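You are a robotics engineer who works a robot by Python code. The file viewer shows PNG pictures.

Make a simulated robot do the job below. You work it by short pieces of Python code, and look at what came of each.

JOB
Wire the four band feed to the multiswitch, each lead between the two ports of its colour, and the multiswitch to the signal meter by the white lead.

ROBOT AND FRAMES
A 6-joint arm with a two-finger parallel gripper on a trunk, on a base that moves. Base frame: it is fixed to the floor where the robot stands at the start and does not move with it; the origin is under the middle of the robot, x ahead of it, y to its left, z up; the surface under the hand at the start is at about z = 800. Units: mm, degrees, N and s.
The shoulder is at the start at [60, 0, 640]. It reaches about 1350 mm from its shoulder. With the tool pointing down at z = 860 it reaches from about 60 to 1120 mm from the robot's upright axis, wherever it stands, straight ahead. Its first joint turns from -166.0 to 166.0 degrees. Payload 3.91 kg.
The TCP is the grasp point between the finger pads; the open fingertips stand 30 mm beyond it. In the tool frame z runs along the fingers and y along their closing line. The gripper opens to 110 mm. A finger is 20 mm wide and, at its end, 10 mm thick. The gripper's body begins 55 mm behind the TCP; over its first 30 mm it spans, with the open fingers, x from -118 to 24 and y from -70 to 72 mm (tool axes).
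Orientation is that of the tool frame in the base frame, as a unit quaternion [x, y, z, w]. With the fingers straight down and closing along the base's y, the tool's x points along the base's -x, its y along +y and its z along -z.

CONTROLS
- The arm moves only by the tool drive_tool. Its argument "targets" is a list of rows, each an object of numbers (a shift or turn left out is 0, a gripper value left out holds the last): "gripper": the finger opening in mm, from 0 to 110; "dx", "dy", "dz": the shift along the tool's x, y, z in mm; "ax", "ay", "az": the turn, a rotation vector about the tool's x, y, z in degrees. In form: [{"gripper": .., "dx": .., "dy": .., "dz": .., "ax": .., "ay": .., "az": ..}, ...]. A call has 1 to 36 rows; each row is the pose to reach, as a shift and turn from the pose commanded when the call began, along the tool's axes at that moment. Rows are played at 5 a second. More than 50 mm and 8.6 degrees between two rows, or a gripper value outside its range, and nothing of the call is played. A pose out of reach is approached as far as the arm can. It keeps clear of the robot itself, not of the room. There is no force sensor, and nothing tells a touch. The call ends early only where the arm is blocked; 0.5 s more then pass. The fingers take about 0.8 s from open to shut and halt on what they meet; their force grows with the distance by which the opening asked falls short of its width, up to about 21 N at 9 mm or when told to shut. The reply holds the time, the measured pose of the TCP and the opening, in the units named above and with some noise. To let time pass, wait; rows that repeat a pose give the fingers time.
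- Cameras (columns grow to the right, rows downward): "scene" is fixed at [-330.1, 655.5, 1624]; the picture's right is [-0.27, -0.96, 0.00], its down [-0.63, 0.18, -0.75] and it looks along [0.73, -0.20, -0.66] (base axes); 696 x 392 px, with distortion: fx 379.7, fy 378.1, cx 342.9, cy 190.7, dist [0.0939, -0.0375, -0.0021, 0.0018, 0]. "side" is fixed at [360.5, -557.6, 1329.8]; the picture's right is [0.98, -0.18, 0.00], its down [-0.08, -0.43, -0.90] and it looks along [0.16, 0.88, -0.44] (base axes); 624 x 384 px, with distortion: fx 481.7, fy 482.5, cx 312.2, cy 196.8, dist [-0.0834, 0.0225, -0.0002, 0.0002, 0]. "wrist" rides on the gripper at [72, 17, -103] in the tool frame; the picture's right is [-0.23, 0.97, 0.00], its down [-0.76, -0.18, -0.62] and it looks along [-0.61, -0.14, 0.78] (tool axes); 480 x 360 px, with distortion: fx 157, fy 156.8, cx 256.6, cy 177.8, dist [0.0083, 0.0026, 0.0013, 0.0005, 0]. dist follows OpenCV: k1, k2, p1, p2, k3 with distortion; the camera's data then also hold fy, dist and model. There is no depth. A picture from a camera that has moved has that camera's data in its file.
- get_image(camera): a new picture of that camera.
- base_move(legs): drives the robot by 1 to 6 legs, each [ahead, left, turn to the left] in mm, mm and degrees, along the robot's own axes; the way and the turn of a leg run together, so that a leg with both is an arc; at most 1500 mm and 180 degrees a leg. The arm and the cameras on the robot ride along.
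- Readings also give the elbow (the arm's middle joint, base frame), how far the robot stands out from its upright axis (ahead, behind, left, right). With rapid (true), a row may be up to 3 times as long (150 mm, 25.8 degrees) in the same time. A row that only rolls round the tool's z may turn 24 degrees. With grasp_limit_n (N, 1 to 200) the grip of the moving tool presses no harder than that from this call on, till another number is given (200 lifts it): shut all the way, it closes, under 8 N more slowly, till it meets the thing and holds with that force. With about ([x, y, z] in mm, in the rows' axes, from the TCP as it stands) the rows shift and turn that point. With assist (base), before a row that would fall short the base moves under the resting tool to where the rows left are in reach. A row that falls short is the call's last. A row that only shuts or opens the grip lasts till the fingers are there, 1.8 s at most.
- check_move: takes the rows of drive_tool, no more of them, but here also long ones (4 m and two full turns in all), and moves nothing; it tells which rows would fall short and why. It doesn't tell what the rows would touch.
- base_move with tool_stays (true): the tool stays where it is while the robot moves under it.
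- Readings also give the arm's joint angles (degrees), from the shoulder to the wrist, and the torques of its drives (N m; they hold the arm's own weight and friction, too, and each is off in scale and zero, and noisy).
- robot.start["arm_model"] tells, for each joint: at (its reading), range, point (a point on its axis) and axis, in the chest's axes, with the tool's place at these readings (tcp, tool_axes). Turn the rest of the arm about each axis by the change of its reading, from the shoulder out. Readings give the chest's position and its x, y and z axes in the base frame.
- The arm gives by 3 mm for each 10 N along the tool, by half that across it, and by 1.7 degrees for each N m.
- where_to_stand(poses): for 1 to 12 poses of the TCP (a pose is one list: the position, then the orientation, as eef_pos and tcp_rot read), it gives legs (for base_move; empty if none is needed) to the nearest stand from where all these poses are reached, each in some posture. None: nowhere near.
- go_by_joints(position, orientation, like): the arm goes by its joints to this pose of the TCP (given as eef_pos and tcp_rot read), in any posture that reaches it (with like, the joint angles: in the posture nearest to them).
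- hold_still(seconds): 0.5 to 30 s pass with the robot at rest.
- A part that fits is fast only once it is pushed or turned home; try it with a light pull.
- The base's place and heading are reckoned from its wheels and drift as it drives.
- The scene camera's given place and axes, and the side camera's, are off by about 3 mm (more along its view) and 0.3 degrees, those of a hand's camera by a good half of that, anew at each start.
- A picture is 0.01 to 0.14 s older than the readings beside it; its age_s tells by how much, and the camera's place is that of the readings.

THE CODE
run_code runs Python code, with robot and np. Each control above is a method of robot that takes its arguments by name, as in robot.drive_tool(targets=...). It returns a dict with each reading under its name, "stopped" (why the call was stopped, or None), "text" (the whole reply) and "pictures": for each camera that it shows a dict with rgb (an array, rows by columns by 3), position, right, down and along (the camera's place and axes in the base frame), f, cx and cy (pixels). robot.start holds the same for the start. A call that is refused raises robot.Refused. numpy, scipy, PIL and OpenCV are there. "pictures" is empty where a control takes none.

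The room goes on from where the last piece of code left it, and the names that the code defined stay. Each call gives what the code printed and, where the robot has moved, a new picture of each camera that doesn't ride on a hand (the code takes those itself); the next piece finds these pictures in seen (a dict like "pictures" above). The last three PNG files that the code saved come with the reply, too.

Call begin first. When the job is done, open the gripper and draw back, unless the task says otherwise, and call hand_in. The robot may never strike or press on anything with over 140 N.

Request:
begin()

```text
The code runs in /workdir/runs/start0.
time_s: 0.0
eef_pos: [578.0, 77.0, 1109.8]
tcp_rot: [0.0, 1.0, -0.001, 0.0]
finger_gap: 110.1
joint angles: [-8.5, -6.6, 0.0, 92.7, -0.1, 93.8, 8.6]
joint torques: [2.76, -23.95, 0.38, -11.95, -0.29, -0.23, 0.35]
elbow: [38.0, -3.8, 1237.1]
robot x, y, heading: [-2.1, -1.7, 0.1]
stands out: [699.0, 305.0, 305.0, 305.0]
chest position: [61.8, 0.1, 638.8]
chest axes: [[1.0, 0.0, -0.0024], [0.0, 1.0, -0.0002], [0.0024, 0.0002, 1.0]]
at 0 s; pictures: scene, side
```

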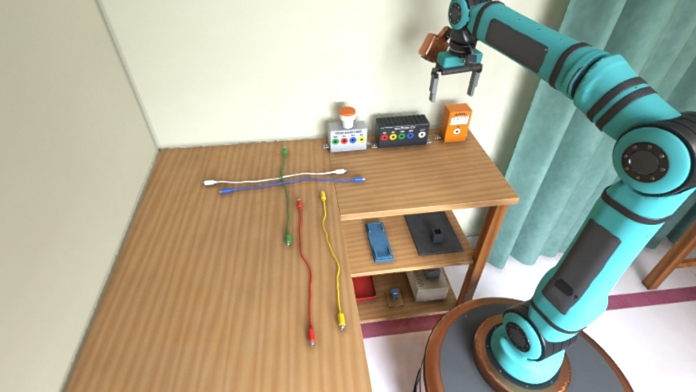

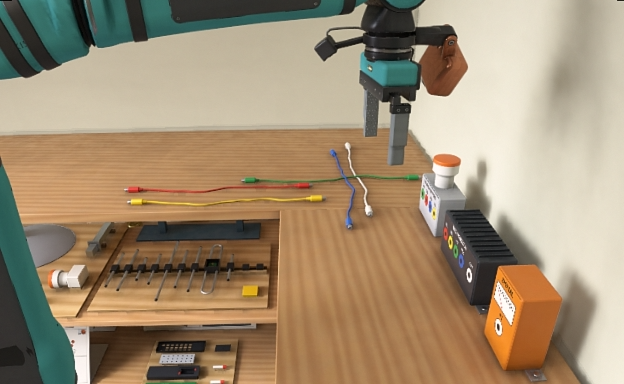

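```python
import json, cv2, os
from PIL import Image
print({k:(v if k not in('pictures',) else None) for k,v in robot.start.items()})
for k,p in robot.start['pictures'].items():
    print(k,{a:b for a,b in p.items() if a!='rgb'})
r=robot.get_image(camera='wrist')
print(r.keys())
p=r['pictures']['wrist']
print({a:b for a,b in p.items() if a!='rgb'})
def save(rgb,name,s=1,box=None):
    im=Image.fromarray(np.asarray(rgb).astype(np.uint8))
    if box: im=im.crop(box)
    if s!=1: im=im.resize((int(im.width*s),int(im.height*s)),Image.LANCZOS)
    im.save(name)
save(p['rgb'],'w.png',2)
save(robot.start['pictures']['scene']['rgb'],'s.png',4,(180,80,520,370))
save(robot.start['pictures']['side']['rgb'],'d.png',4,(300,120,600,384))
print(os.getcwd())
```

```text
{'stopped': None, 'text': 'time_s: 0.0\neef_pos: [578.0, 77.0, 1109.8]\ntcp_rot: [0.0, 1.0, -0.001, 0.0]\nfinger_gap: 110.1\njoint angles: [-8.5, -6.6, 0.0, 92.7, -0.1, 93.8, 8.6]\njoint torques: [2.76, -23.95, 0.38, -11.95, -0.29, -0.23, 0.35]\nelbow: [38.0, -3.8, 1237.1]\nrobot x, y, heading: [-2.1, -1.7, 0.1]\nstands out: [699.0, 305.0, 305.0, 305.0]\nchest position: [61.8, 0.1, 638.8]\nchest axes: [[1.0, 0.0, -0.0024], [0.0, 1.0, -0.0002], [0.0024, 0.0002, 1.0]]', 'time_s': 0.0, 'eef_pos': [578.0, 77.0, 1109.8], 'tcp_rot': [0.0, 1.0, -0.001, 0.0], 'finger_gap': 110.1, 'joint angles': [-8.5, -6.6, 0.0, 92.7, -0.1, 93.8, 8.6], 'joint torques': [2.76, -23.95, 0.38, -11.95, -0.29, -0.23, 0.35], 'elbow': [38.0, -3.8, 1237.1], 'robot x, y, heading': [-2.1, -1.7, 0.1], 'stands out': [699.0, 305.0, 305.0, 305.0], 'chest position': [61.8, 0.1, 638.8], 'chest axes': [[1.0, 0.0, -0.0024], [0.0, 1.0, -0.0002], [0.0024, 0.0002, 1.0]], 'pictures': None, 'arm_model': {'at': [-8.55, -6.55, 0.0, 92.66, -0.07, 93.77, 8.56], 'range':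 [[-164.0, 164.0], [-84.0, 118.0], [0.0, 0.0], [2.0, 147.0], [-164.0, 164.0], [-115.0, 115.0], [-172.0, 172.0]], 'point': [[-1.2, -0.1, -149.3], [-1.6, -0.1, 0.7], [-22.1, -3.2, 177.3], [-24.5, -3.5, 594.8], [145.0, 22.0, 653.3], [512.1, 77.1, 679.4], [512.4, 77.1, 609.4]], 'axis': [[0.0024, 0.0002, -1.0], [-0.1486, 0.9889, -0.0001], [0.0, 0.0, 0.0], [-0.1486, 0.9889, -0.0001], [0.9864, 0.1483, 0.0703], [-0.1485, 0.9889, -0.0013], [0.0048, -0.0006, -1.0]], 'slides': [False, False, False, False, False, False, False], 'tcp': [513.1, 77.0, 474.4], 'tool_axes': [[-1.0, 0.0003, -0.0048], [0.0003, 1.0, -0.0006], [0.0048, -0.0006, -1.0]]}}
scene {'position': array([-330.1,  655.5, 1624. ]), 'right': array([-0.2665, -0.9638,  0.    ]), 'down': array([-0.6348,  0.1755, -0.7525]), 'along': array([ 0.7253, -0.2005, -0.6586]), 'f': 379.7, 'cx': 342.9, 'cy': 190.7, 'fy': 378.1, 'dist': array([ 0.0939, -0.0375, -0.0021,  0.0018,  0.    ]), 'model': 'radial', 'age_s': 0.131}
wrist {'position': array([ 507.4,   93.9, 1214.9]), 'right': array([ 2.272e-01,  9.739e-01, -6.000e-04]), 'down': array([ 0.7615, -0.1773,  0.6234]), 'along': array([ 0.607, -0.142, -0.782]), 'f': 157.0, 'cx': 256.6, 'cy': 177.8, 'fy': 156.8, 'dist': array([0.0083, 0.0026, 0.0013, 0.0005, 0.    ]), 'model': 'radial', 'age_s': 0.14}
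side {'position': array([ 360.5, -557.6, 1329.8]), 'right': array([ 0.9845, -0.1753,  0.    ]), 'down': array([-0.0774, -0.4348, -0.8972]), 'along': array([ 0.1573,  0.8833, -0.4417]), 'f': 481.7, 'cx': 312.2, 'cy': 196.8, 'fy': 482.5, 'dist': array([-0.0834,  0.0225, -0.0002,  0.0002,  0.    ]), 'model': 'radial', 'age_s': 0.13}
dict_keys(['stopped', 'text', 'taken', 'pictures'])
{'position': array([ 507.4,   93.9, 1214.9]), 'right': array([ 2.272e-01,  9.739e-01, -6.000e-04]), 'down': array([ 0.7615, -0.1773,  0.6234]), 'along': array([ 0.607, -0.142, -0.782]), 'f': 157.0, 'cx': 256.6, 'cy': 177.8, 'fy': 156.8, 'dist': array([0.0083, 0.0026, 0.0013, 0.0005, 0.    ]), 'model': 'radial', 'age_s': 0.14}
/workdir/runs/start0
at 0 s; pictures: w.png, s.png, d.png
```

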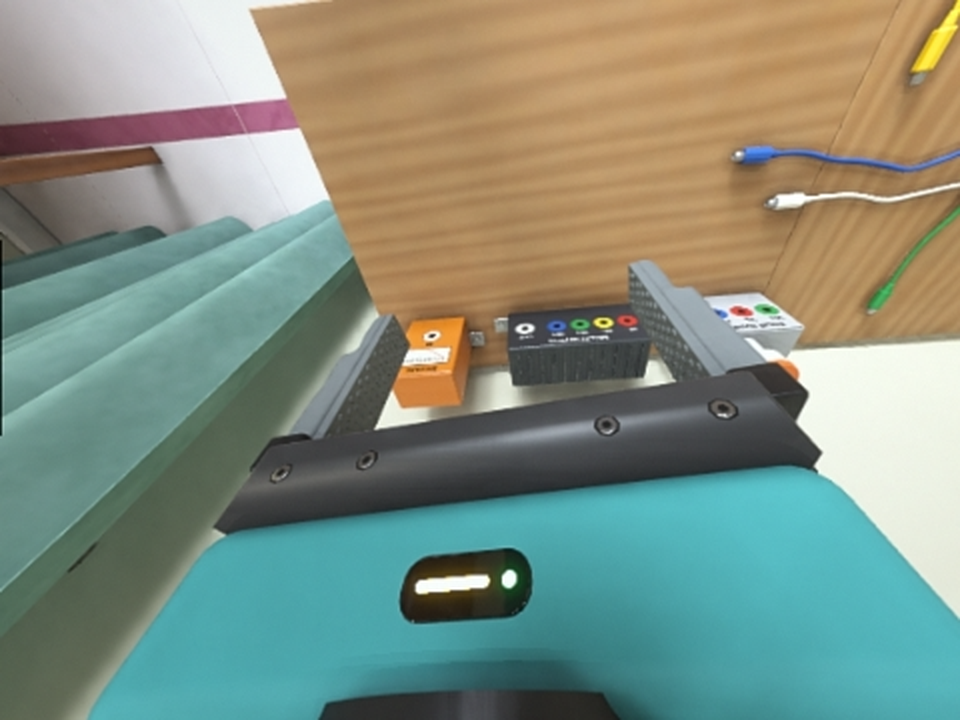

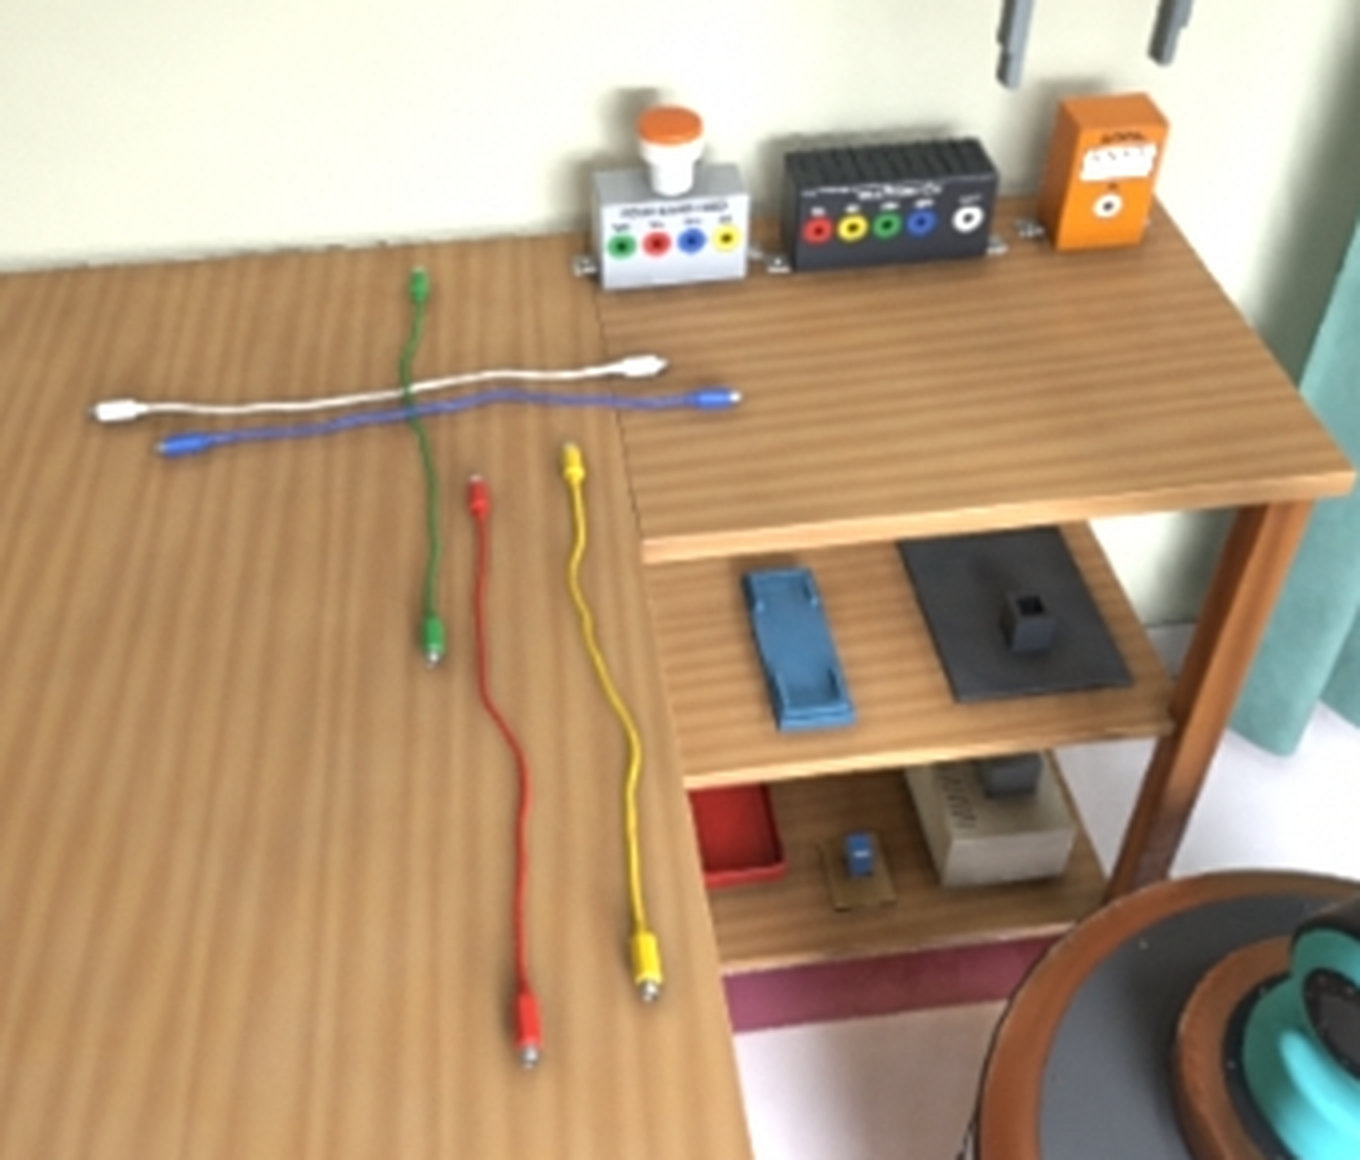

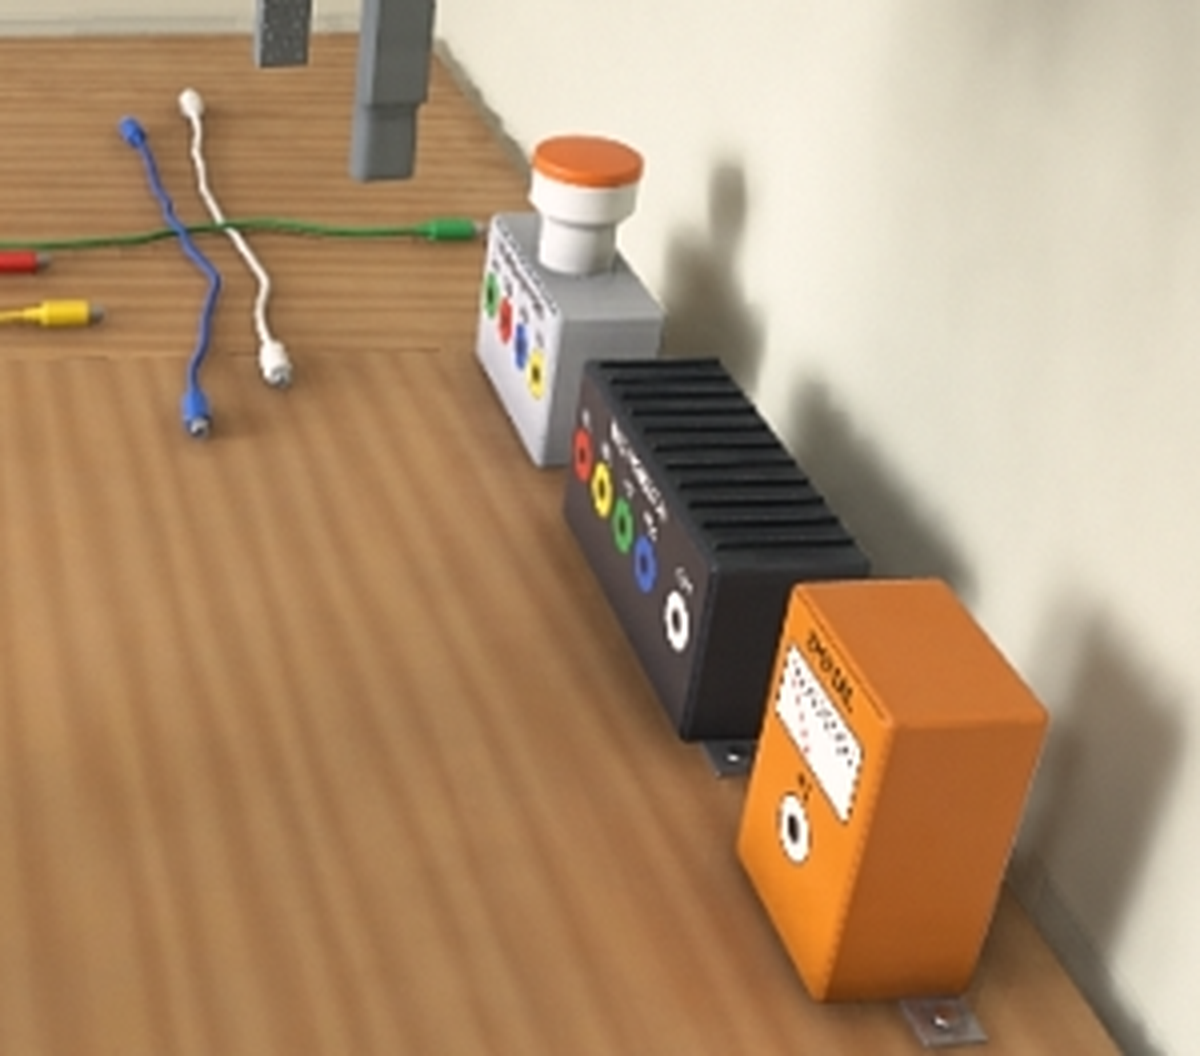

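```python
from scipy.spatial.transform import Rotation as Rot
def K(p): return np.array([[p['f'],0,p['cx']],[0,p['fy'],p['cy']],[0,0,1.]])
def Rc(p):
    M=np.array([p['right'],p['down'],p['along']],float)
    u,s,vt=np.linalg.svd(M); return u@vt
def ray(p,uv):
    n=cv2.undistortPoints(np.array([[uv]],float),K(p),np.array(p['dist'],float))[0,0]
    d=Rc(p).T@np.array([n[0],n[1],1.]); return np.array(p['position'],float),d/np.linalg.norm(d)
def proj(p,X):
    X=np.atleast_2d(np.array(X,float)); c=(Rc(p)@(X-p['position']).T).T
    uv,_=cv2.projectPoints(c,np.zeros(3),np.zeros(3),K(p),np.array(p['dist'],float)); return uv[:,0,:].squeeze()
def onz(p,uv,z):
    o,d=ray(p,uv); return o+d*(z-o[2])/d[2]
def onx(p,uv,x):
    o,d=ray(p,uv); return o+d*(x-o[0])/d[0]
def tri(obs):
    A=np.zeros((3,3));b=np.zeros(3);L=[]
    for p,uv in obs:
        o,d=ray(p,uv);M=np.eye(3)-np.outer(d,d);A+=M;b+=M@o;L.append((M,o))
    X=np.linalg.solve(A,b); return X,[round(float(np.linalg.norm(M@(X-o))),1) for M,o in L]
np.set_printoptions(precision=1,suppress=True,linewidth=160)
S0=robot.start['pictures']['scene'];D0=robot.start['pictures']['side'];W0=p
sc=lambda u,v:((u+.5)/4-.5+180,(v+.5)/4-.5+80)
dc=lambda u,v:((u+.5)/4-.5+300,(v+.5)/4-.5+120)
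pts={'Fg':((621,245),(490,293)),'Fr':((657,243),(505,319)),'Fb':((692,240),(521,345)),'Fy':((727,238),(536,372)),
'Mr':((818,231),(583,455)),'My':((852,228),(602,490)),'Mg':((887,225),(623,526)),'Mb':((921,222),(644,564)),'Mw':((967,218),(677,621)),'Sw':((1107,206),(793,828)),
'gtip':((419,268),(480,230)),'btip':((738,397),(199,428)),'wtip':((665,365),(280,380)),'ytip':((571,444),(102,312)),'rtip':((477,476),(50,262)),'btip2':((160,447),(127,122)),'wtip2':((92,412),(188,93)),
'horn':((671,125),(588,160)),'Fcorner':((746,275),(540,463)),'Ftop':((748,196),(560,317)),'Mtop':((997,173),(716,567)),'Stop':((1166,124),(890,725)),'Sbot':((1143,245),(815,1000))}
for k,(a,b) in pts.items(): print(k,*tri([(S0,sc(*a)),(D0,dc(*b))]))
for k,uv in {'g2':(288,245),'r2':(312,346),'y2':(342,329),'edge':(341,215),'edge2':(518,198),'wall':(160,149),'wall2':(330,138)}.items(): print(k,onz(S0,uv,806))
save(D0['rgb'],'d.png',4,(290,0,490,180))
```

```text
Fg [785.2 376.2 853.6] [3.3, 3.3]
Fr [781.1 343.7 853. ] [3.0, 3.0]
Fb [777.4 311.9 853. ] [2.9, 2.9]
Fy [772.6 280.3 853.1] [2.5, 2.5]
Mr [762.2 196.5 852. ] [2.6, 2.6]
My [758.1 164.9 851.8] [3.0, 3.0]
Mg [753.8 132.6 852.2] [2.8, 2.8]
Mb [749.3 101.1 852.5] [2.9, 2.9]
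Mw [744.2  58.1 852.3] [3.0, 3.0]
Sw [726.3 -72.6 852.9] [2.9, 2.9]
gtip [853.5 552.  812.9] [5.1, 5.1]
btip [600.7 323.3 811.9] [2.1, 2.1]
wtip [659.9 370.3 810.9] [2.1, 2.1]
ytip [577.7 472.3 812.2] [2.9, 2.9]
rtip [560.2 552.4 811.1] [3.5, 3.5]
btip2 [661.7 790.4 811.6] [3.1, 3.1]
wtip2 [721.7 842.1 812.3] [2.3, 2.3]
horn [808.7 323.9 954.4] [2.8, 2.8]
Fcorner [771.9 260.4 809. ] [2.6, 2.6]
Ftop [773.  262.1 894.2] [2.2, 2.2]
Mtop [743.8  35.6 895.3] [3.6, 3.6]
Stop [ 725.2 -111.4  931.2] [3.4, 3.4]
Sbot [ 719.5 -115.2  808.4] [1.1, 1.1]
g2 [387.9 616.7 806. ]
r2 [ 85.  611.7 806. ]
y2 [105.5 537.4 806. ]
edge [463.4 442.1 806. ]
edge2 [ 389.9 -113.5  806. ]
wall [972.8 990.7 806. ]
wall2 [884.5 371.7 806. ]
at 0 s; pictures: d.png
```

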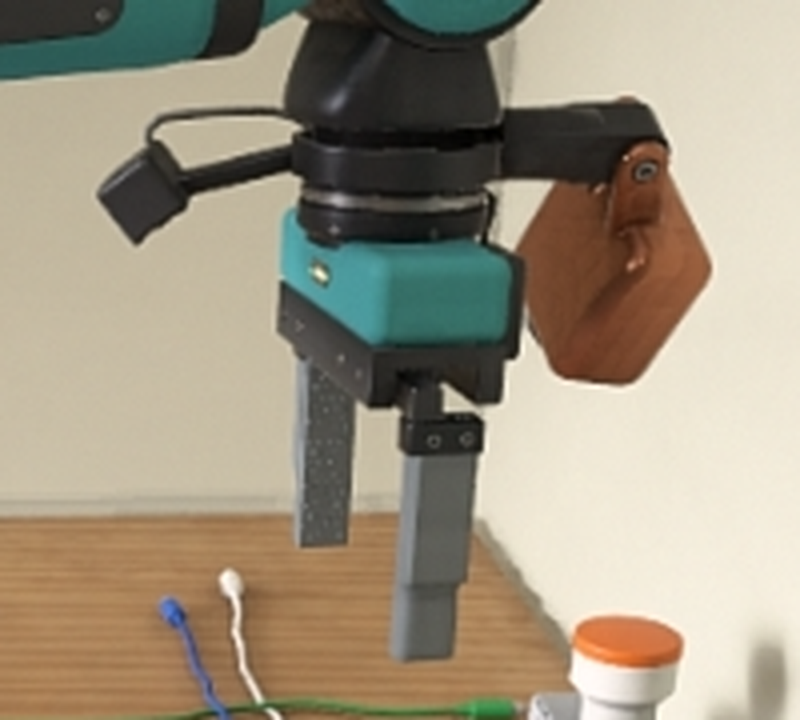

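```python
import time
def ori(yaw,tilt,roll=0):
    y,t=np.radians([yaw,tilt]); d=np.array([np.cos(y),np.sin(y),0]); l=np.array([-np.sin(y),np.cos(y),0])
    z=np.sin(t)*d+np.cos(t)*np.array([0,0,-1.]); R=np.array([np.cross(l,z),l,z]).T
    return Rot.from_rotvec(d*np.radians(roll)).as_matrix()@R
class St: pass
C=St(); C.p=np.array(robot.start['eef_pos']); C.R=Rot.from_quat(robot.start['tcp_rot']).as_matrix(); C.g=110; C.last=robot.start
def meas(r=None):
    r=r or C.last; return np.array(r['eef_pos']),Rot.from_quat(r['tcp_rot']).as_matrix()
def rel(p,R,g=None):
    d=C.R.T@(np.array(p)-C.p); a=np.degrees(Rot.from_matrix(C.R.T@R).as_rotvec())
    row=dict(zip(['dx','dy','dz','ax','ay','az'],map(float,[*d,*a])))
    if g is not None: row['gripper']=float(g)
    return row
def interp(p0,R0,p1,R1,step,astep):
    rv=Rot.from_matrix(R0.T@R1).as_rotvec()
    n=max(1,int(np.ceil(max(np.linalg.norm(p1-p0)/step,np.degrees(np.linalg.norm(rv))/astep)-1e-9)))
    return [(p0+(p1-p0)*i/n,R0@Rot.from_rotvec(rv*i/n).as_matrix()) for i in range(1,n+1)]
def report(r):
    pm,Rm=meas(r)
    print('t',r['time_s'],'pos',pm,'err',pm-C.p,'rerr',np.degrees(Rot.from_matrix(Rm@C.R.T).as_rotvec()),'gap',r['finger_gap'],'q',np.array(r['joint angles']),'STOP:' if r['stopped'] else '',r['stopped'] or '')
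def play(poses,g=None,quiet=False,**kw):
    while poses:
        ch,poses=poses[:36],poses[36:]
        r=robot.drive_tool(targets=[rel(p,R,g) for p,R in ch],**kw)
        C.p,C.R=np.array(ch[-1][0],float),ch[-1][1]; C.last=r
        if g is not None: C.g=g
        if r['stopped']:
            report(r); print(r['text']); raise RuntimeError('stopped')
    if not quiet: report(r)
    return r
def path(way,step=30,astep=7):
    P=[];p0,R0=C.p,C.R
    for p,R in way:
        p=np.array(p,float); R=R0 if R is None else R
        P+=interp(p0,R0,p,R,step,astep); p0,R0=p,R
    return P
def go(p,R=None,g=None,step=30,astep=7,**kw): return play(path([(p,R)],step,astep),g,**kw)
def wrist(): return robot.get_image(camera='wrist')['pictures']['wrist']
YAW=-7.5
A=np.array([np.cos(np.radians(YAW)),np.sin(np.radians(YAW)),0]);Lf=np.array([-A[1],A[0],0]);UP=np.array([0,0,1.])
p1=np.array([753.8,132.6,852])-A*130+UP*90
print(robot.check_move(targets=[rel(p1,ori(YAW,35))])['text'])
r=go(p1,ori(YAW,35))
print(r['text'],list(r['pictures']))
w=wrist(); save(w['rgb'][::-1,::-1],'w.png',2)
```

```text
every row is in reach
t 2.8 pos [625.1 147.6 944.1] err [ 0.2 -2.   2.1] rerr [-0.  -0.1 -0.1] gap 110.1 q [-20.2 -10.4   0.  117.6 -23.   43.2  40.6]  
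time_s: 2.8
eef_pos: [625.1, 147.6, 944.1]
tcp_rot: [0.063, 0.951, -0.02, 0.301]
finger_gap: 110.1
joint angles: [-20.2, -10.4, 0.0, 117.6, -23.0, 43.2, 40.6]
joint torques: [2.68, -20.02, 0.6, -12.68, -0.63, -0.67, 0.38]
elbow: [2.4, -22.2, 1229.5]
joints allow a turn about the tool's z of: [130.0, -210.0]
robot x, y, heading: [-2.1, -1.7, 0.1]
stands out: [697.0, 305.0, 305.0, 305.0]
chest position: [61.5, 0.2, 638.8]
chest axes: [[1.0, 0.0, -0.0021], [0.0, 1.0, -0.0004], [0.0021, 0.0004, 1.0]] []
at 3 s; pictures: scene, side, w.png
```

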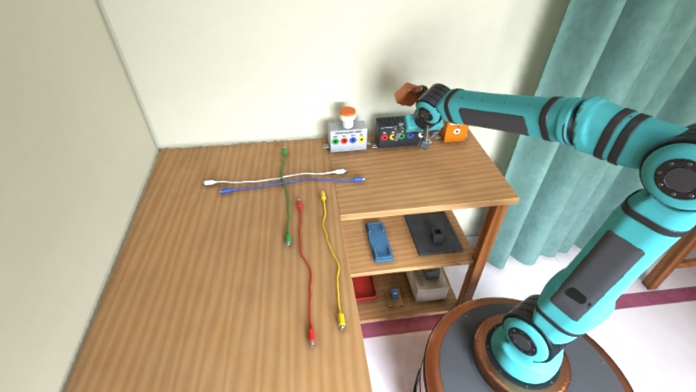

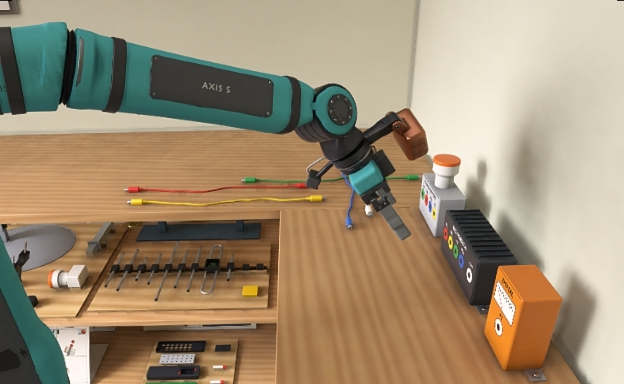

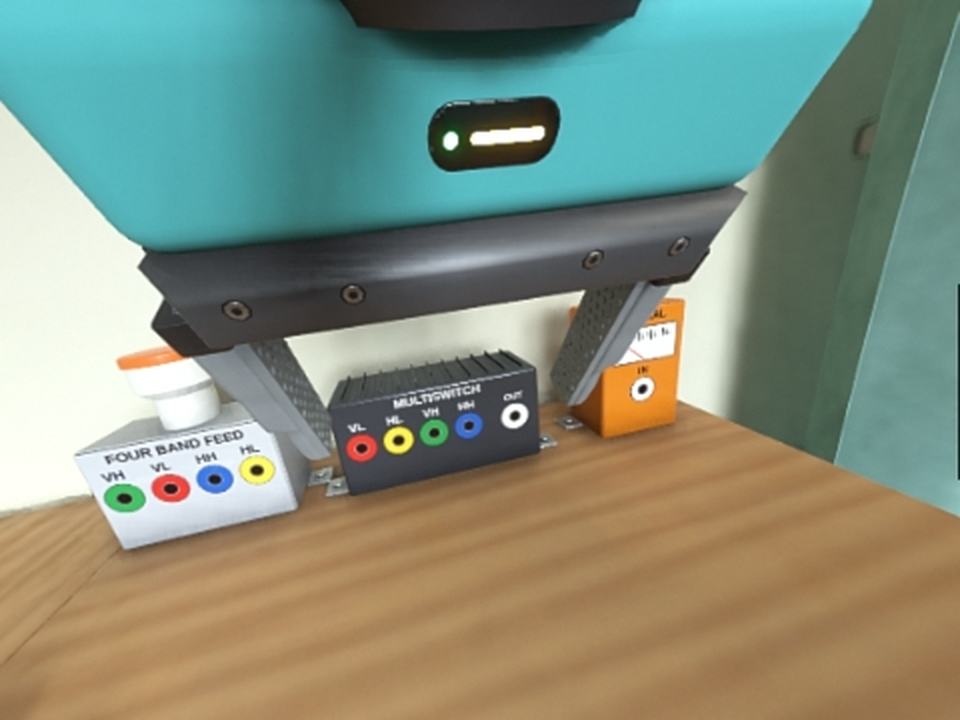

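```python
views=[]
def snap(n=1,store=True):
    r=robot.hold_still(seconds=0.5); C.last=r
    ws=[wrist() for i in range(n)]
    w=dict(ws[0]); w['rgb']=np.mean([x['rgb'].astype(float) for x in ws],0)
    for k in ['position','right','down','along']: w[k]=np.mean([x[k] for x in ws],0)
    w['tcp'],w['Rt']=meas(r); w['cp'],w['cR']=C.p.copy(),C.R.copy(); w['q']=np.array(r['joint angles']); w['tau']=np.array(r['joint torques']);w['gap']=r['finger_gap']
    w['ws']=[(x['position']) for x in ws]
    if store: views.append(w)
    return w
for i in range(3):
    w=snap(3,store=(i==0)); print(w['tcp']-C.p,np.array(w['ws']).ravel(),w['tau'], w['Rt'].T@(w['position']-w['tcp']))
print(robot.get_image(camera='wrist')['text'],robot.get_image(camera='wrist')['taken'])
M0=np.array([753.8,132.6,852])
for (s,b,u,yw,t) in [(-190,80,50,0,38),(-80,70,40,0,40),(10,70,40,0,40),(100,90,60,10,40),(190,70,50,0,40),(220,120,100,-20,30),(60,160,140,-25,15),(0,160,130,25,20)]:
    go(M0+Lf*s-A*b+UP*u,ori(YAW+yw,t),quiet=True); w=snap(3); print(w['tcp']-C.p,np.degrees(Rot.from_matrix(w['Rt']@C.R.T).as_rotvec()))
def sheet(ims,name,cols=3,s=1):
    ims=[np.asarray(i).astype(np.uint8) for i in ims]
    while len(ims)%cols: ims.append(np.zeros_like(ims[0]))
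    save(np.vstack([np.hstack(ims[i:i+cols]) for i in range(0,len(ims),cols)]),name,s)
sheet([v['rgb'][::-1,::-1] for v in views],'w.png')
```

```text
[ 0.2 -2.   2.2] [509.6 180.7 987.4 509.6 180.7 987.4 509.6 180.7 987.4] [  2.6 -19.9   0.3 -12.2  -0.6  -0.8   0.4] [  72.6   17.4 -103.6]
[ 0.2 -2.   2.1] [509.6 180.7 987.4 509.6 180.7 987.4 509.6 180.7 987.4] [  2.9 -20.1   0.4 -12.7  -0.6  -0.7   0.4] [  72.5   17.4 -103.7]
[ 0.2 -2.   2.1] [509.6 180.7 987.4 509.6 180.7 987.4 509.6 180.7 987.4] [  2.7 -19.9   0.1 -12.5  -0.6  -0.7   0.4] [  72.5   17.4 -103.7]
taken 
[-2.   1.1  0.4] [0.2 0.4 0. ]
[ 0.9 -0.6  0.7] [ 0.1 -0.1 -0. ]
[-0.8  0.7  0.3] [ 0.1 -0.1 -0.2]
[-0.4 -0.4  1.7] [ 0.1 -0.2 -0.1]
[-1.2  0.1  1.6] [-0.1  0.2  0. ]
[-1.3 -1.   2.3] [-0.  -0.   0.2]
[-1.9  1.5  0.6] [-0.2 -0.2 -0.3]
[ 0.3 -0.1  1.2] [ 0.2 -0.1  0.1]
at 23 s; pictures: scene, side, w.png
```

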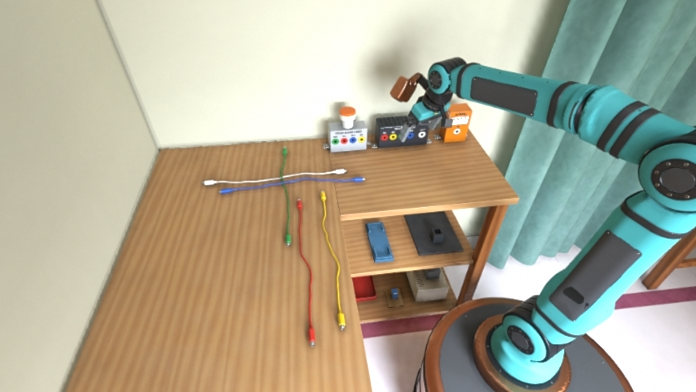

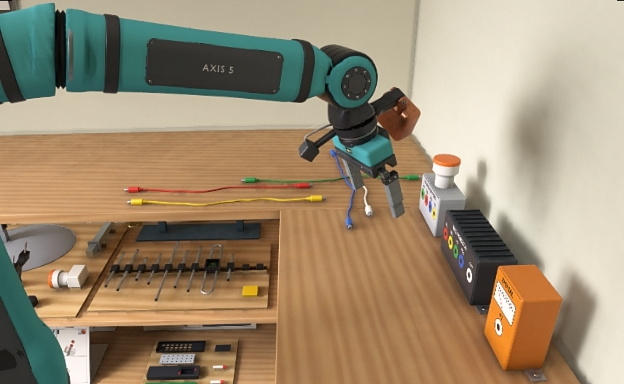

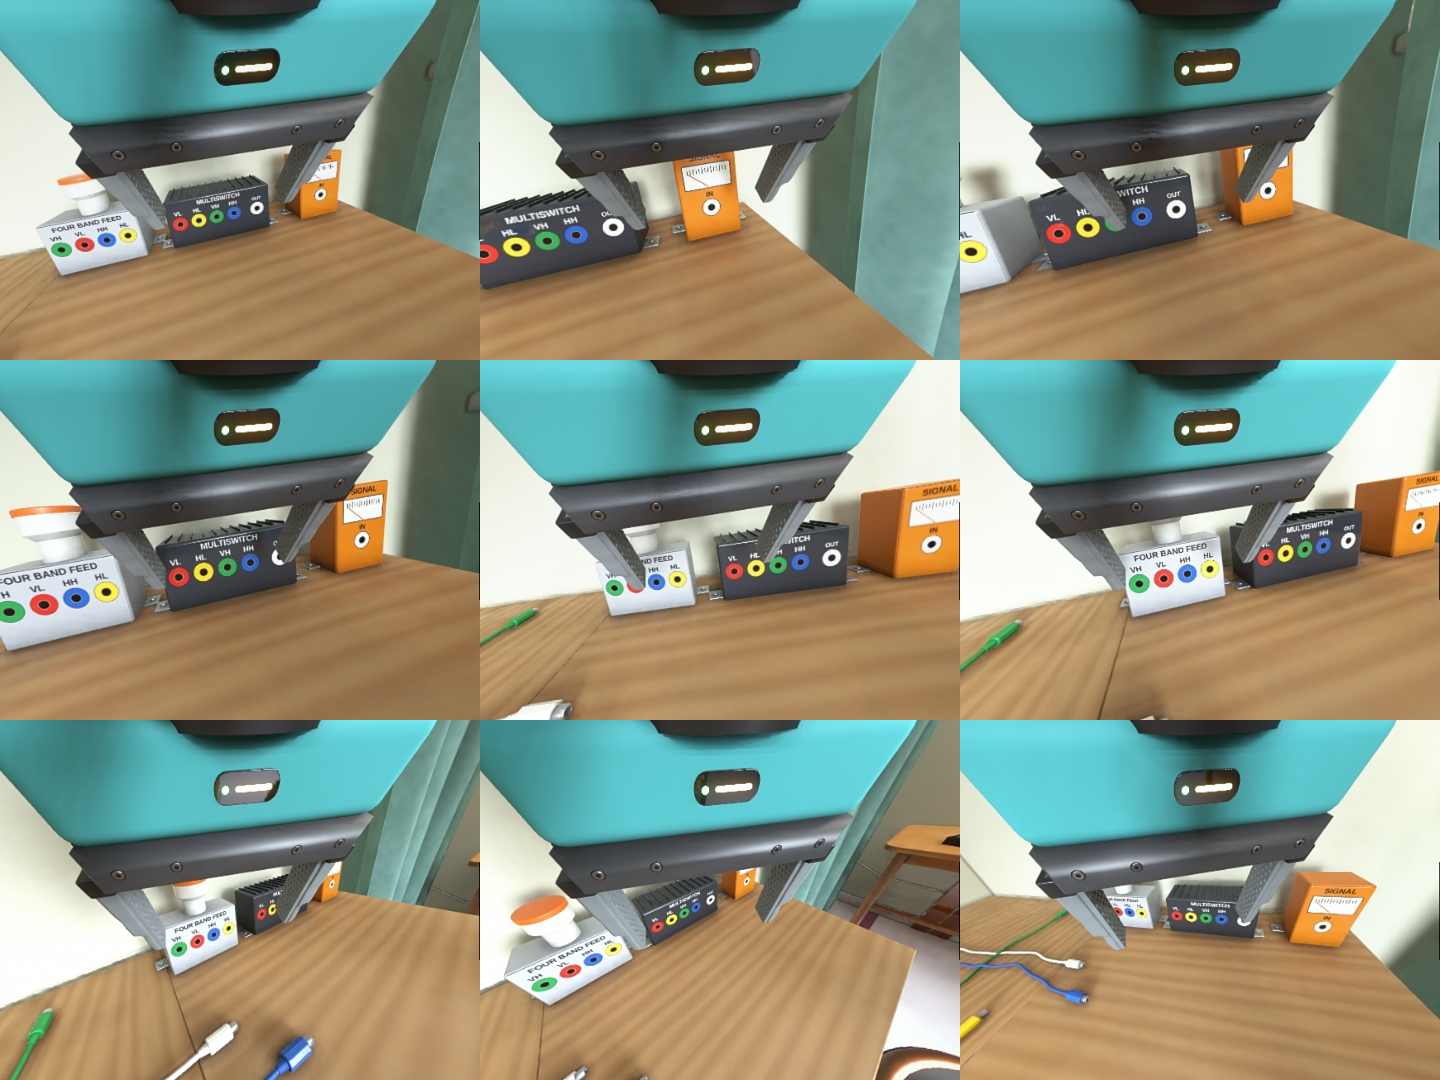

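```python
from scipy import ndimage as ndi
from scipy.optimize import least_squares
names=['Fg','Fr','Fb','Fy','Mr','My','Mg','Mb','Mw','Sw']
P0={k:tri([(S0,sc(*pts[k][0])),(D0,dc(*pts[k][1]))])[0] for k in names}
def rect(w,X,e1,e2,half=20,res=0.25):
    g=np.arange(-half,half+1e-6,res); U,V=np.meshgrid(g,g)
    Q=X+U[...,None]*e1+V[...,None]*e2
    uv=proj(w,Q.reshape(-1,3)).reshape(*U.shape,2).astype(np.float32)
    return cv2.remap(np.asarray(w['rgb'],np.float32),uv[...,0],uv[...,1],cv2.INTER_CUBIC).clip(0,255)
ims=[rect(w,P0[k],-Lf,-UP,20,0.3) for w in views for k in names]
sheet(ims,'w.png',10)
```

```text
at 23 s; pictures: w.png
```

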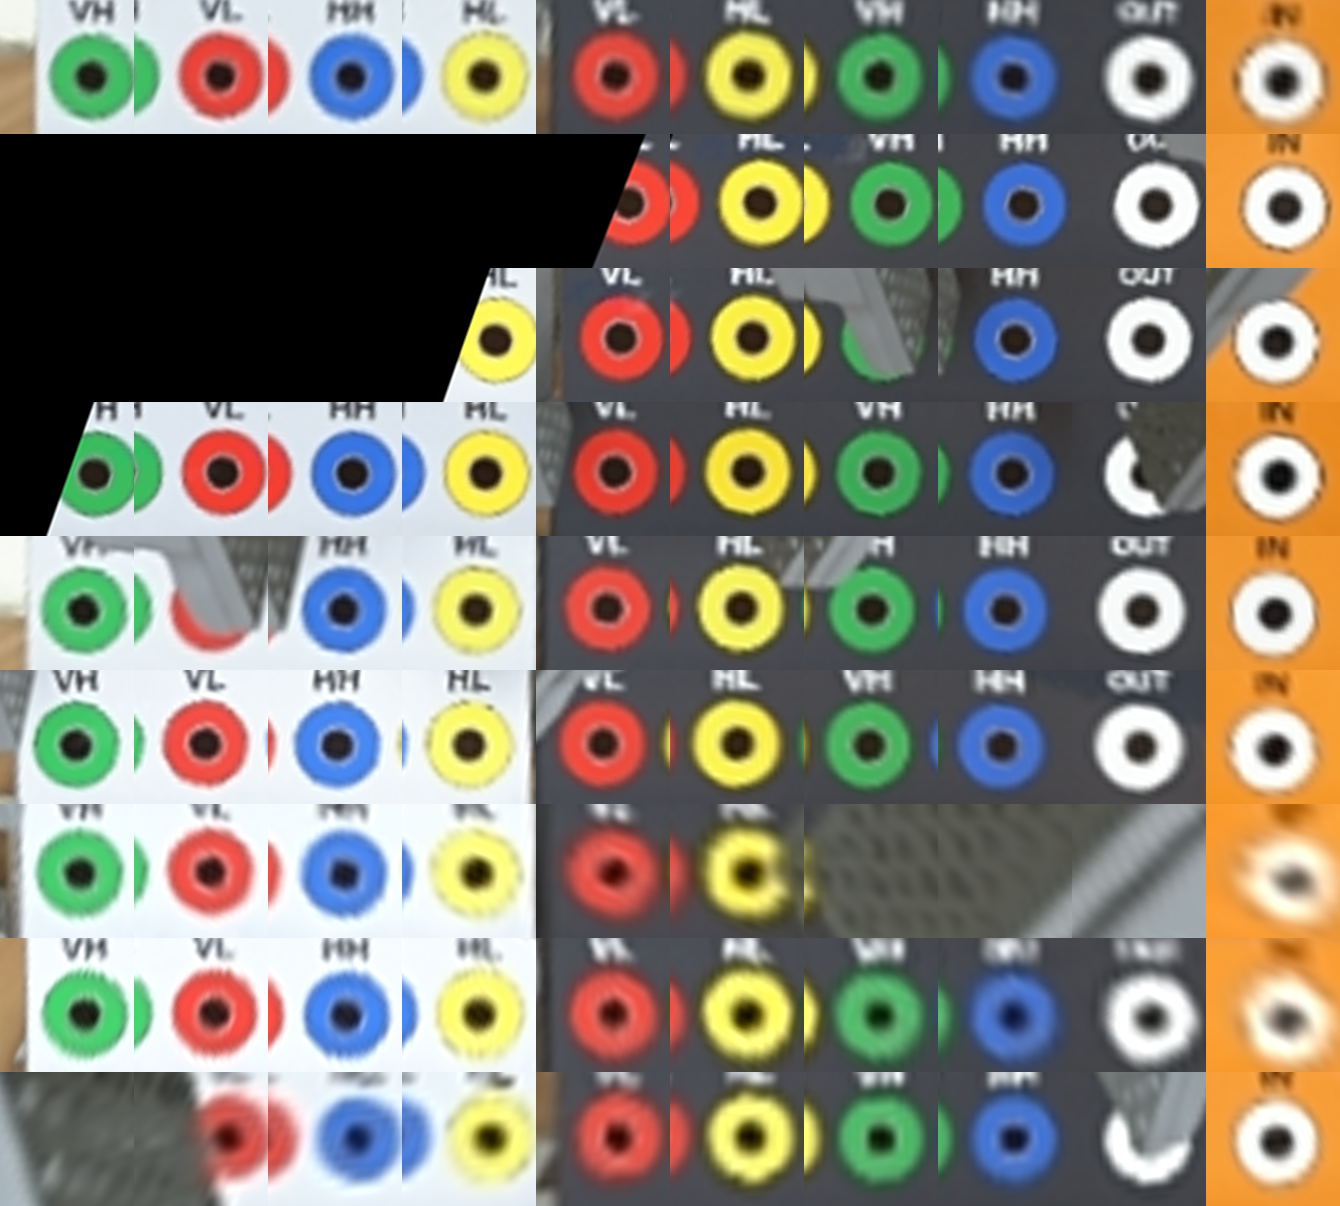

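```python
def fitring(w,X,r0=12.7,half=26,res=0.25,init=None,search=True):
    im=rect(w,X,-Lf,-UP,half,res); n=im.shape[0]; c0=(n-1)/2
    if search:
        g=ndi.gaussian_filter(im.max(2),2.0/res); m=int(10/res)
        ringk=ndi.gaussian_filter(im.max(2),6/res)
        sub=(g-ringk)[int(c0)-m:int(c0)+m,int(c0)-m:int(c0)+m]; iy,ix=np.unravel_index(sub.argmin(),sub.shape)
        c=np.array([ix+int(c0)-m,iy+int(c0)-m],float)
    else: c=np.array([c0,c0])
    th=np.radians(np.arange(0,360,5)); rr=np.arange(r0-3,r0+3,0.1)
    for it in range(3):
        xs=c[0]+np.outer(np.cos(th),rr)/res; ys=c[1]+np.outer(np.sin(th),rr)/res
        pr=cv2.remap(im,xs.astype(np.float32),ys.astype(np.float32),cv2.INTER_LINEAR)
        gr=np.linalg.norm(ndi.gaussian_filter1d(pr,4,axis=1,order=1),axis=2)
        re=rr[gr.argmax(1)]
        E=c+np.c_[np.cos(th),np.sin(th)]*re[:,None]/res
        s=least_squares(lambda v:(np.linalg.norm(E-v[:2],axis=1)*res-v[2]),[*c,r0],loss='cauchy',f_scale=0.25)
        c=s.x[:2]
    inl=(np.abs(s.fun)<0.6).mean()
    Xn=X-Lf*(c[0]-c0)*res-UP*(c[1]-c0)*res
    return proj(w,Xn),s.x[2],inl,Xn
bad={(1,0),(1,1),(1,2),(1,3),(1,4),(2,0),(2,1),(2,2),(2,3),(2,6),(3,0),(3,8),(4,1),(6,5),(6,6),(6,7),(6,8),(6,9),(8,0),(8,1),(8,8),(7,9)}
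obs=[]
for i,w in enumerate(views):
    for j,k in enumerate(names):
        if (i,j) in bad: continue
        uv,rad,inl,_=fitring(w,P0[k])
        if inl>0.7: obs.append((i,j,uv,rad))
print(len(obs),np.mean([o[3] for o in obs]))
# nominal camera in tool frame
tc=np.mean([w['Rt'].T@(w['position']-w['tcp']) for w in views],0)
Rtc=Rot.from_matrix([w['Rt'].T@Rc(w).T for w in views]).mean().as_matrix()
print(tc,[np.degrees(Rot.from_matrix(Rtc.T@w['Rt'].T@Rc(w).T).magnitude()).round(2) for w in views])
def campose(w,he,mode='meas'):
    if mode=='meas':
        Rw=Rc(w).T; Rt=Rw@Rtc.T; p=w['position']-Rt@tc
    else: Rt=w['cR'];p=w['cp']
    c=dict(w); c['position']=p+Rt@(tc+he[:3]); M=(Rt@Rot.from_rotvec(np.radians(he[3:6])).as_matrix()@Rtc).T
    c['right'],c['down'],c['along']=M; c['tcp']=p;c['Rt']=Rt; return c
for mode in ['cmd','meas']:
    def f(v):
        cs=[campose(w,v[:6],mode) for w in views]; X=v[6:].reshape(-1,3)
        return np.r_[np.concatenate([proj(cs[i],X[j])-uv for i,j,uv,_ in obs])/0.3,v[:3]/2,v[3:6]/0.25]
    s=least_squares(f,np.r_[np.zeros(6),np.array([P0[k] for k in names]).ravel()])
    res=s.fun[:-6].reshape(-1,2)*0.3
    with np.printoptions(precision=2):
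        print(mode,'rms',np.sqrt((res**2).mean()),'he',s.x[:6]); X=s.x[6:].reshape(-1,3); print(np.c_[X,X@A,X@Lf])
        print(np.array([res[[n for n,o in enumerate(obs) if o[0]==i]].mean(0) for i in range(len(views))]).T)
```

```text
67 12.60972121340635
[  71.3   16.6 -104. ] [np.float64(0.12), np.float64(0.12), np.float64(0.09), np.float64(0.12), np.float64(0.15), np.float64(0.17), np.float64(0.2), np.float64(0.14), np.float64(0.1)]
cmd rms 0.4987252496585512 he [ 5.97  1.51  3.01 -0.02 -0.97 -0.16]
[[786.85 374.45 846.33 731.24 473.95]
 [784.55 342.88 845.3  733.08 442.35]
 [780.37 311.22 845.47 733.07 410.42]
 [776.16 279.52 845.47 733.03 378.44]
 [763.23 196.06 846.32 731.11 294.01]
 [760.9  163.79 845.73 733.01 261.71]
 [756.79 131.61 845.75 733.13 229.26]
 [752.2  100.26 845.91 732.68 197.59]
 [746.36  56.66 846.07 732.58 153.59]
 [728.45 -74.3  846.23 731.91  21.41]]
[[-0.48  0.27 -0.57  0.69 -0.33  0.24 -0.12  0.02  0.16]
 [ 0.9  -0.71  0.38  0.12 -0.24 -0.27  0.08 -0.29 -0.1 ]]
meas rms 0.36814175269775645 he [ 2.81  1.58 -0.81 -0.15 -0.28 -0.26]
[[786.89 375.92 849.27 731.09 475.41]
 [783.03 344.09 849.3  731.41 443.36]
 [779.09 312.41 849.13 731.65 411.43]
 [775.07 280.64 848.98 731.8  379.41]
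 [763.86 196.16 848.93 731.72 294.18]
 [759.55 164.53 848.94 731.58 262.26]
 [755.38 132.68 848.85 731.6  230.14]
 [751.17 100.86 848.93 731.58 198.05]
 [745.43  57.13 848.72 731.59 153.94]
 [727.96 -74.42 848.95 731.44  21.23]]
[[ 0.26 -0.16 -0.13  0.22 -0.18 -0.28  0.32 -0.04  0.29]
 [ 0.63 -0.12 -0.19 -0.37  0.19  0.27 -1.07  0.14 -0.38]]
at 23 s; pictures: none, as the robot has not moved
```

```python
with np.printoptions(precision=2):
    for w in views:
        c=campose(w,np.zeros(6))
        print(w['Rt'].T@(w['position']-w['tcp']), 'meas-cmd',w['tcp']-w['cp'],'camtcp-cmd',c['tcp']-w['cp'],np.degrees(Rot.from_matrix(c['Rt']@w['cR'].T).as_rotvec()))
    he=s.x[:6]; X=s.x[6:].reshape(-1,3)
    # free per-view pose
    for i,w in enumerate(views):
        ob=[o for o in obs if o[0]==i]
        def f(v):
            c=campose(w,he); c['position']=c['position']+v[:3]; M=Rc(c)@Rot.from_rotvec(np.radians(v[3:])).as_matrix().T; c['right'],c['down'],c['along']=M
            return np.r_[np.concatenate([proj(c,X[j])-uv for _,j,uv,_ in ob])/0.1,v[:3]/1,v[3:]/0.2]
        t=least_squares(f,np.zeros(6)); print(i,t.x,np.sqrt((t.fun[:-6]**2).mean())*0.1)
for i in range(4):
    r=robot.hold_still(seconds=1.5); print(r['eef_pos'],r['tcp_rot'],r['joint angles'],r['chest position'],wrist()['position'])
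```

```text
[  72.59   17.35 -103.59] meas-cmd [ 0.19 -1.97  2.2 ] camtcp-cmd [-0.44 -1.07  1.25] [ 0.08 -0.12 -0.21]
[  70.33   14.76 -103.54] meas-cmd [-1.98  1.13  0.4 ] camtcp-cmd [-1.08 -0.7   0.74] [0.1  0.29 0.11]
[  71.04   16.37 -102.54] meas-cmd [ 0.94 -0.62  0.7 ] camtcp-cmd [ 2.08 -1.07 -0.15] [-0.01 -0.16 -0.08]
[  70.53   16.08 -105.36] meas-cmd [-0.8   0.75  0.3 ] camtcp-cmd [-1.12  0.44  1.72] [ 0.03 -0.06 -0.07]
[  72.3    17.51 -103.86] meas-cmd [-0.42 -0.39  1.7 ] camtcp-cmd [-1.19  0.51  0.63] [ 0.21 -0.12 -0.17]
[  71.87   17.47 -103.68] meas-cmd [-1.2   0.09  1.6 ] camtcp-cmd [-1.27  1.28  0.76] [0.05 0.2  0.12]
[  70.25   17.1  -104.73] meas-cmd [-1.34 -0.98  2.3 ] camtcp-cmd [-0.82 -1.12  3.49] [-0.05 -0.06  0.02]
[  70.87   16.03 -104.51] meas-cmd [-1.9   1.53  0.6 ] camtcp-cmd [-1.92  1.13  1.03] [-0.14 -0.1  -0.2 ]
[  71.71   16.44 -104.63] meas-cmd [ 0.33 -0.08  1.2 ] camtcp-cmd [-0.15 -0.59  1.65] [ 0.14 -0.17 -0.02]
0 [ 0.09  0.03  0.59  0.   -0.11  0.03] 0.05956117312776232
1 [ 0.25  0.03 -0.3   0.04  0.02 -0.02] 0.03742736383590003
2 [-0.26  0.37 -0.1   0.08  0.02 -0.14] 0.06986434628499996
3 [ 0.53  0.41 -0.47  0.04  0.04 -0.02] 0.0541588152736075
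4 [ 0.35 -0.28 -0.04 -0.04 -0.02 -0.02] 0.06590564015155292
5 [ 0.17 -0.59  0.03 -0.04 -0.02 -0.  ] 0.047402957075243654
6 [ 0.45  0.37 -1.29  0.06  0.15  0.09] 0.05573749051227476
7 [-0.18 -0.33  0.24  0.03 -0.03  0.01] 0.0528174182213083
8 [-0.89  0.78  0.33 -0.04  0.09  0.01] 0.0264511211677272
[595.5, 153.4, 983.2] [-0.15, 0.973, 0.028, 0.173] [-15.8, -10.5, 0.0, 110.9, 0.8, 59.4, -2.1] [61.9, 1.0, 639.5] [ 492.   137.7 1056.8]
[595.5, 153.4, 983.2] [-0.15, 0.973, 0.028, 0.173] [-15.8, -10.5, 0.0, 110.9, 0.8, 59.4, -2.1] [61.9, 1.0, 639.5] [ 492.   137.7 1056.8]
[595.5, 153.4, 983.3] [-0.15, 0.973, 0.028, 0.173] [-15.8, -10.5, 0.0, 110.9, 0.8, 59.4, -2.1] [61.9, 1.0, 639.5] [ 492.   137.7 1056.8]
[595.5, 153.4, 983.2] [-0.15, 0.973, 0.028, 0.173] [-15.8, -10.5, 0.0, 110.9, 0.8, 59.4, -2.1] [61.9, 1.0, 639.5] [ 492.   137.7 1056.8]
at 29 s; pictures: scene, side
```

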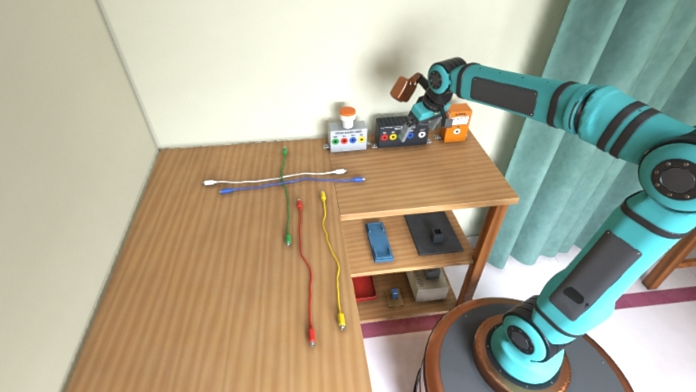

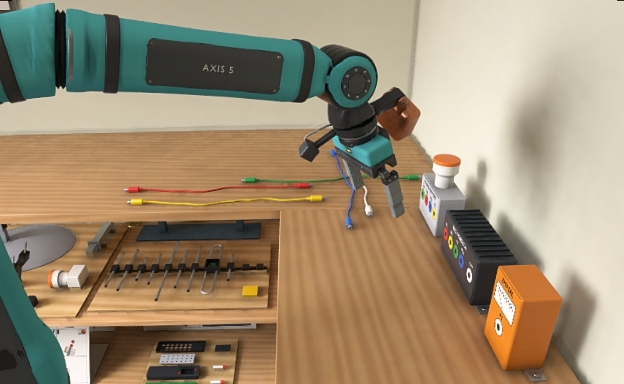

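```python
n0=len(views)
for (p_,yw,t) in [((660,345,900),0,10),((660,345,860),-7,30),((640,500,880),0,10),((720,590,890),0,5),((760,560,870),-7,35),((700,700,920),20,0)]:
    go(p_,ori(yw,t),quiet=True); w=snap(3)
sheet([v['rgb'][::-1,::-1] for v in views[n0:n0+4]],'w.png',2,1.6)
sheet([v['rgb'][::-1,::-1] for v in views[n0+4:]],'w2.png',2,1.6)
```

```text
at 42 s; pictures: scene, side, w.png, w2.png
```

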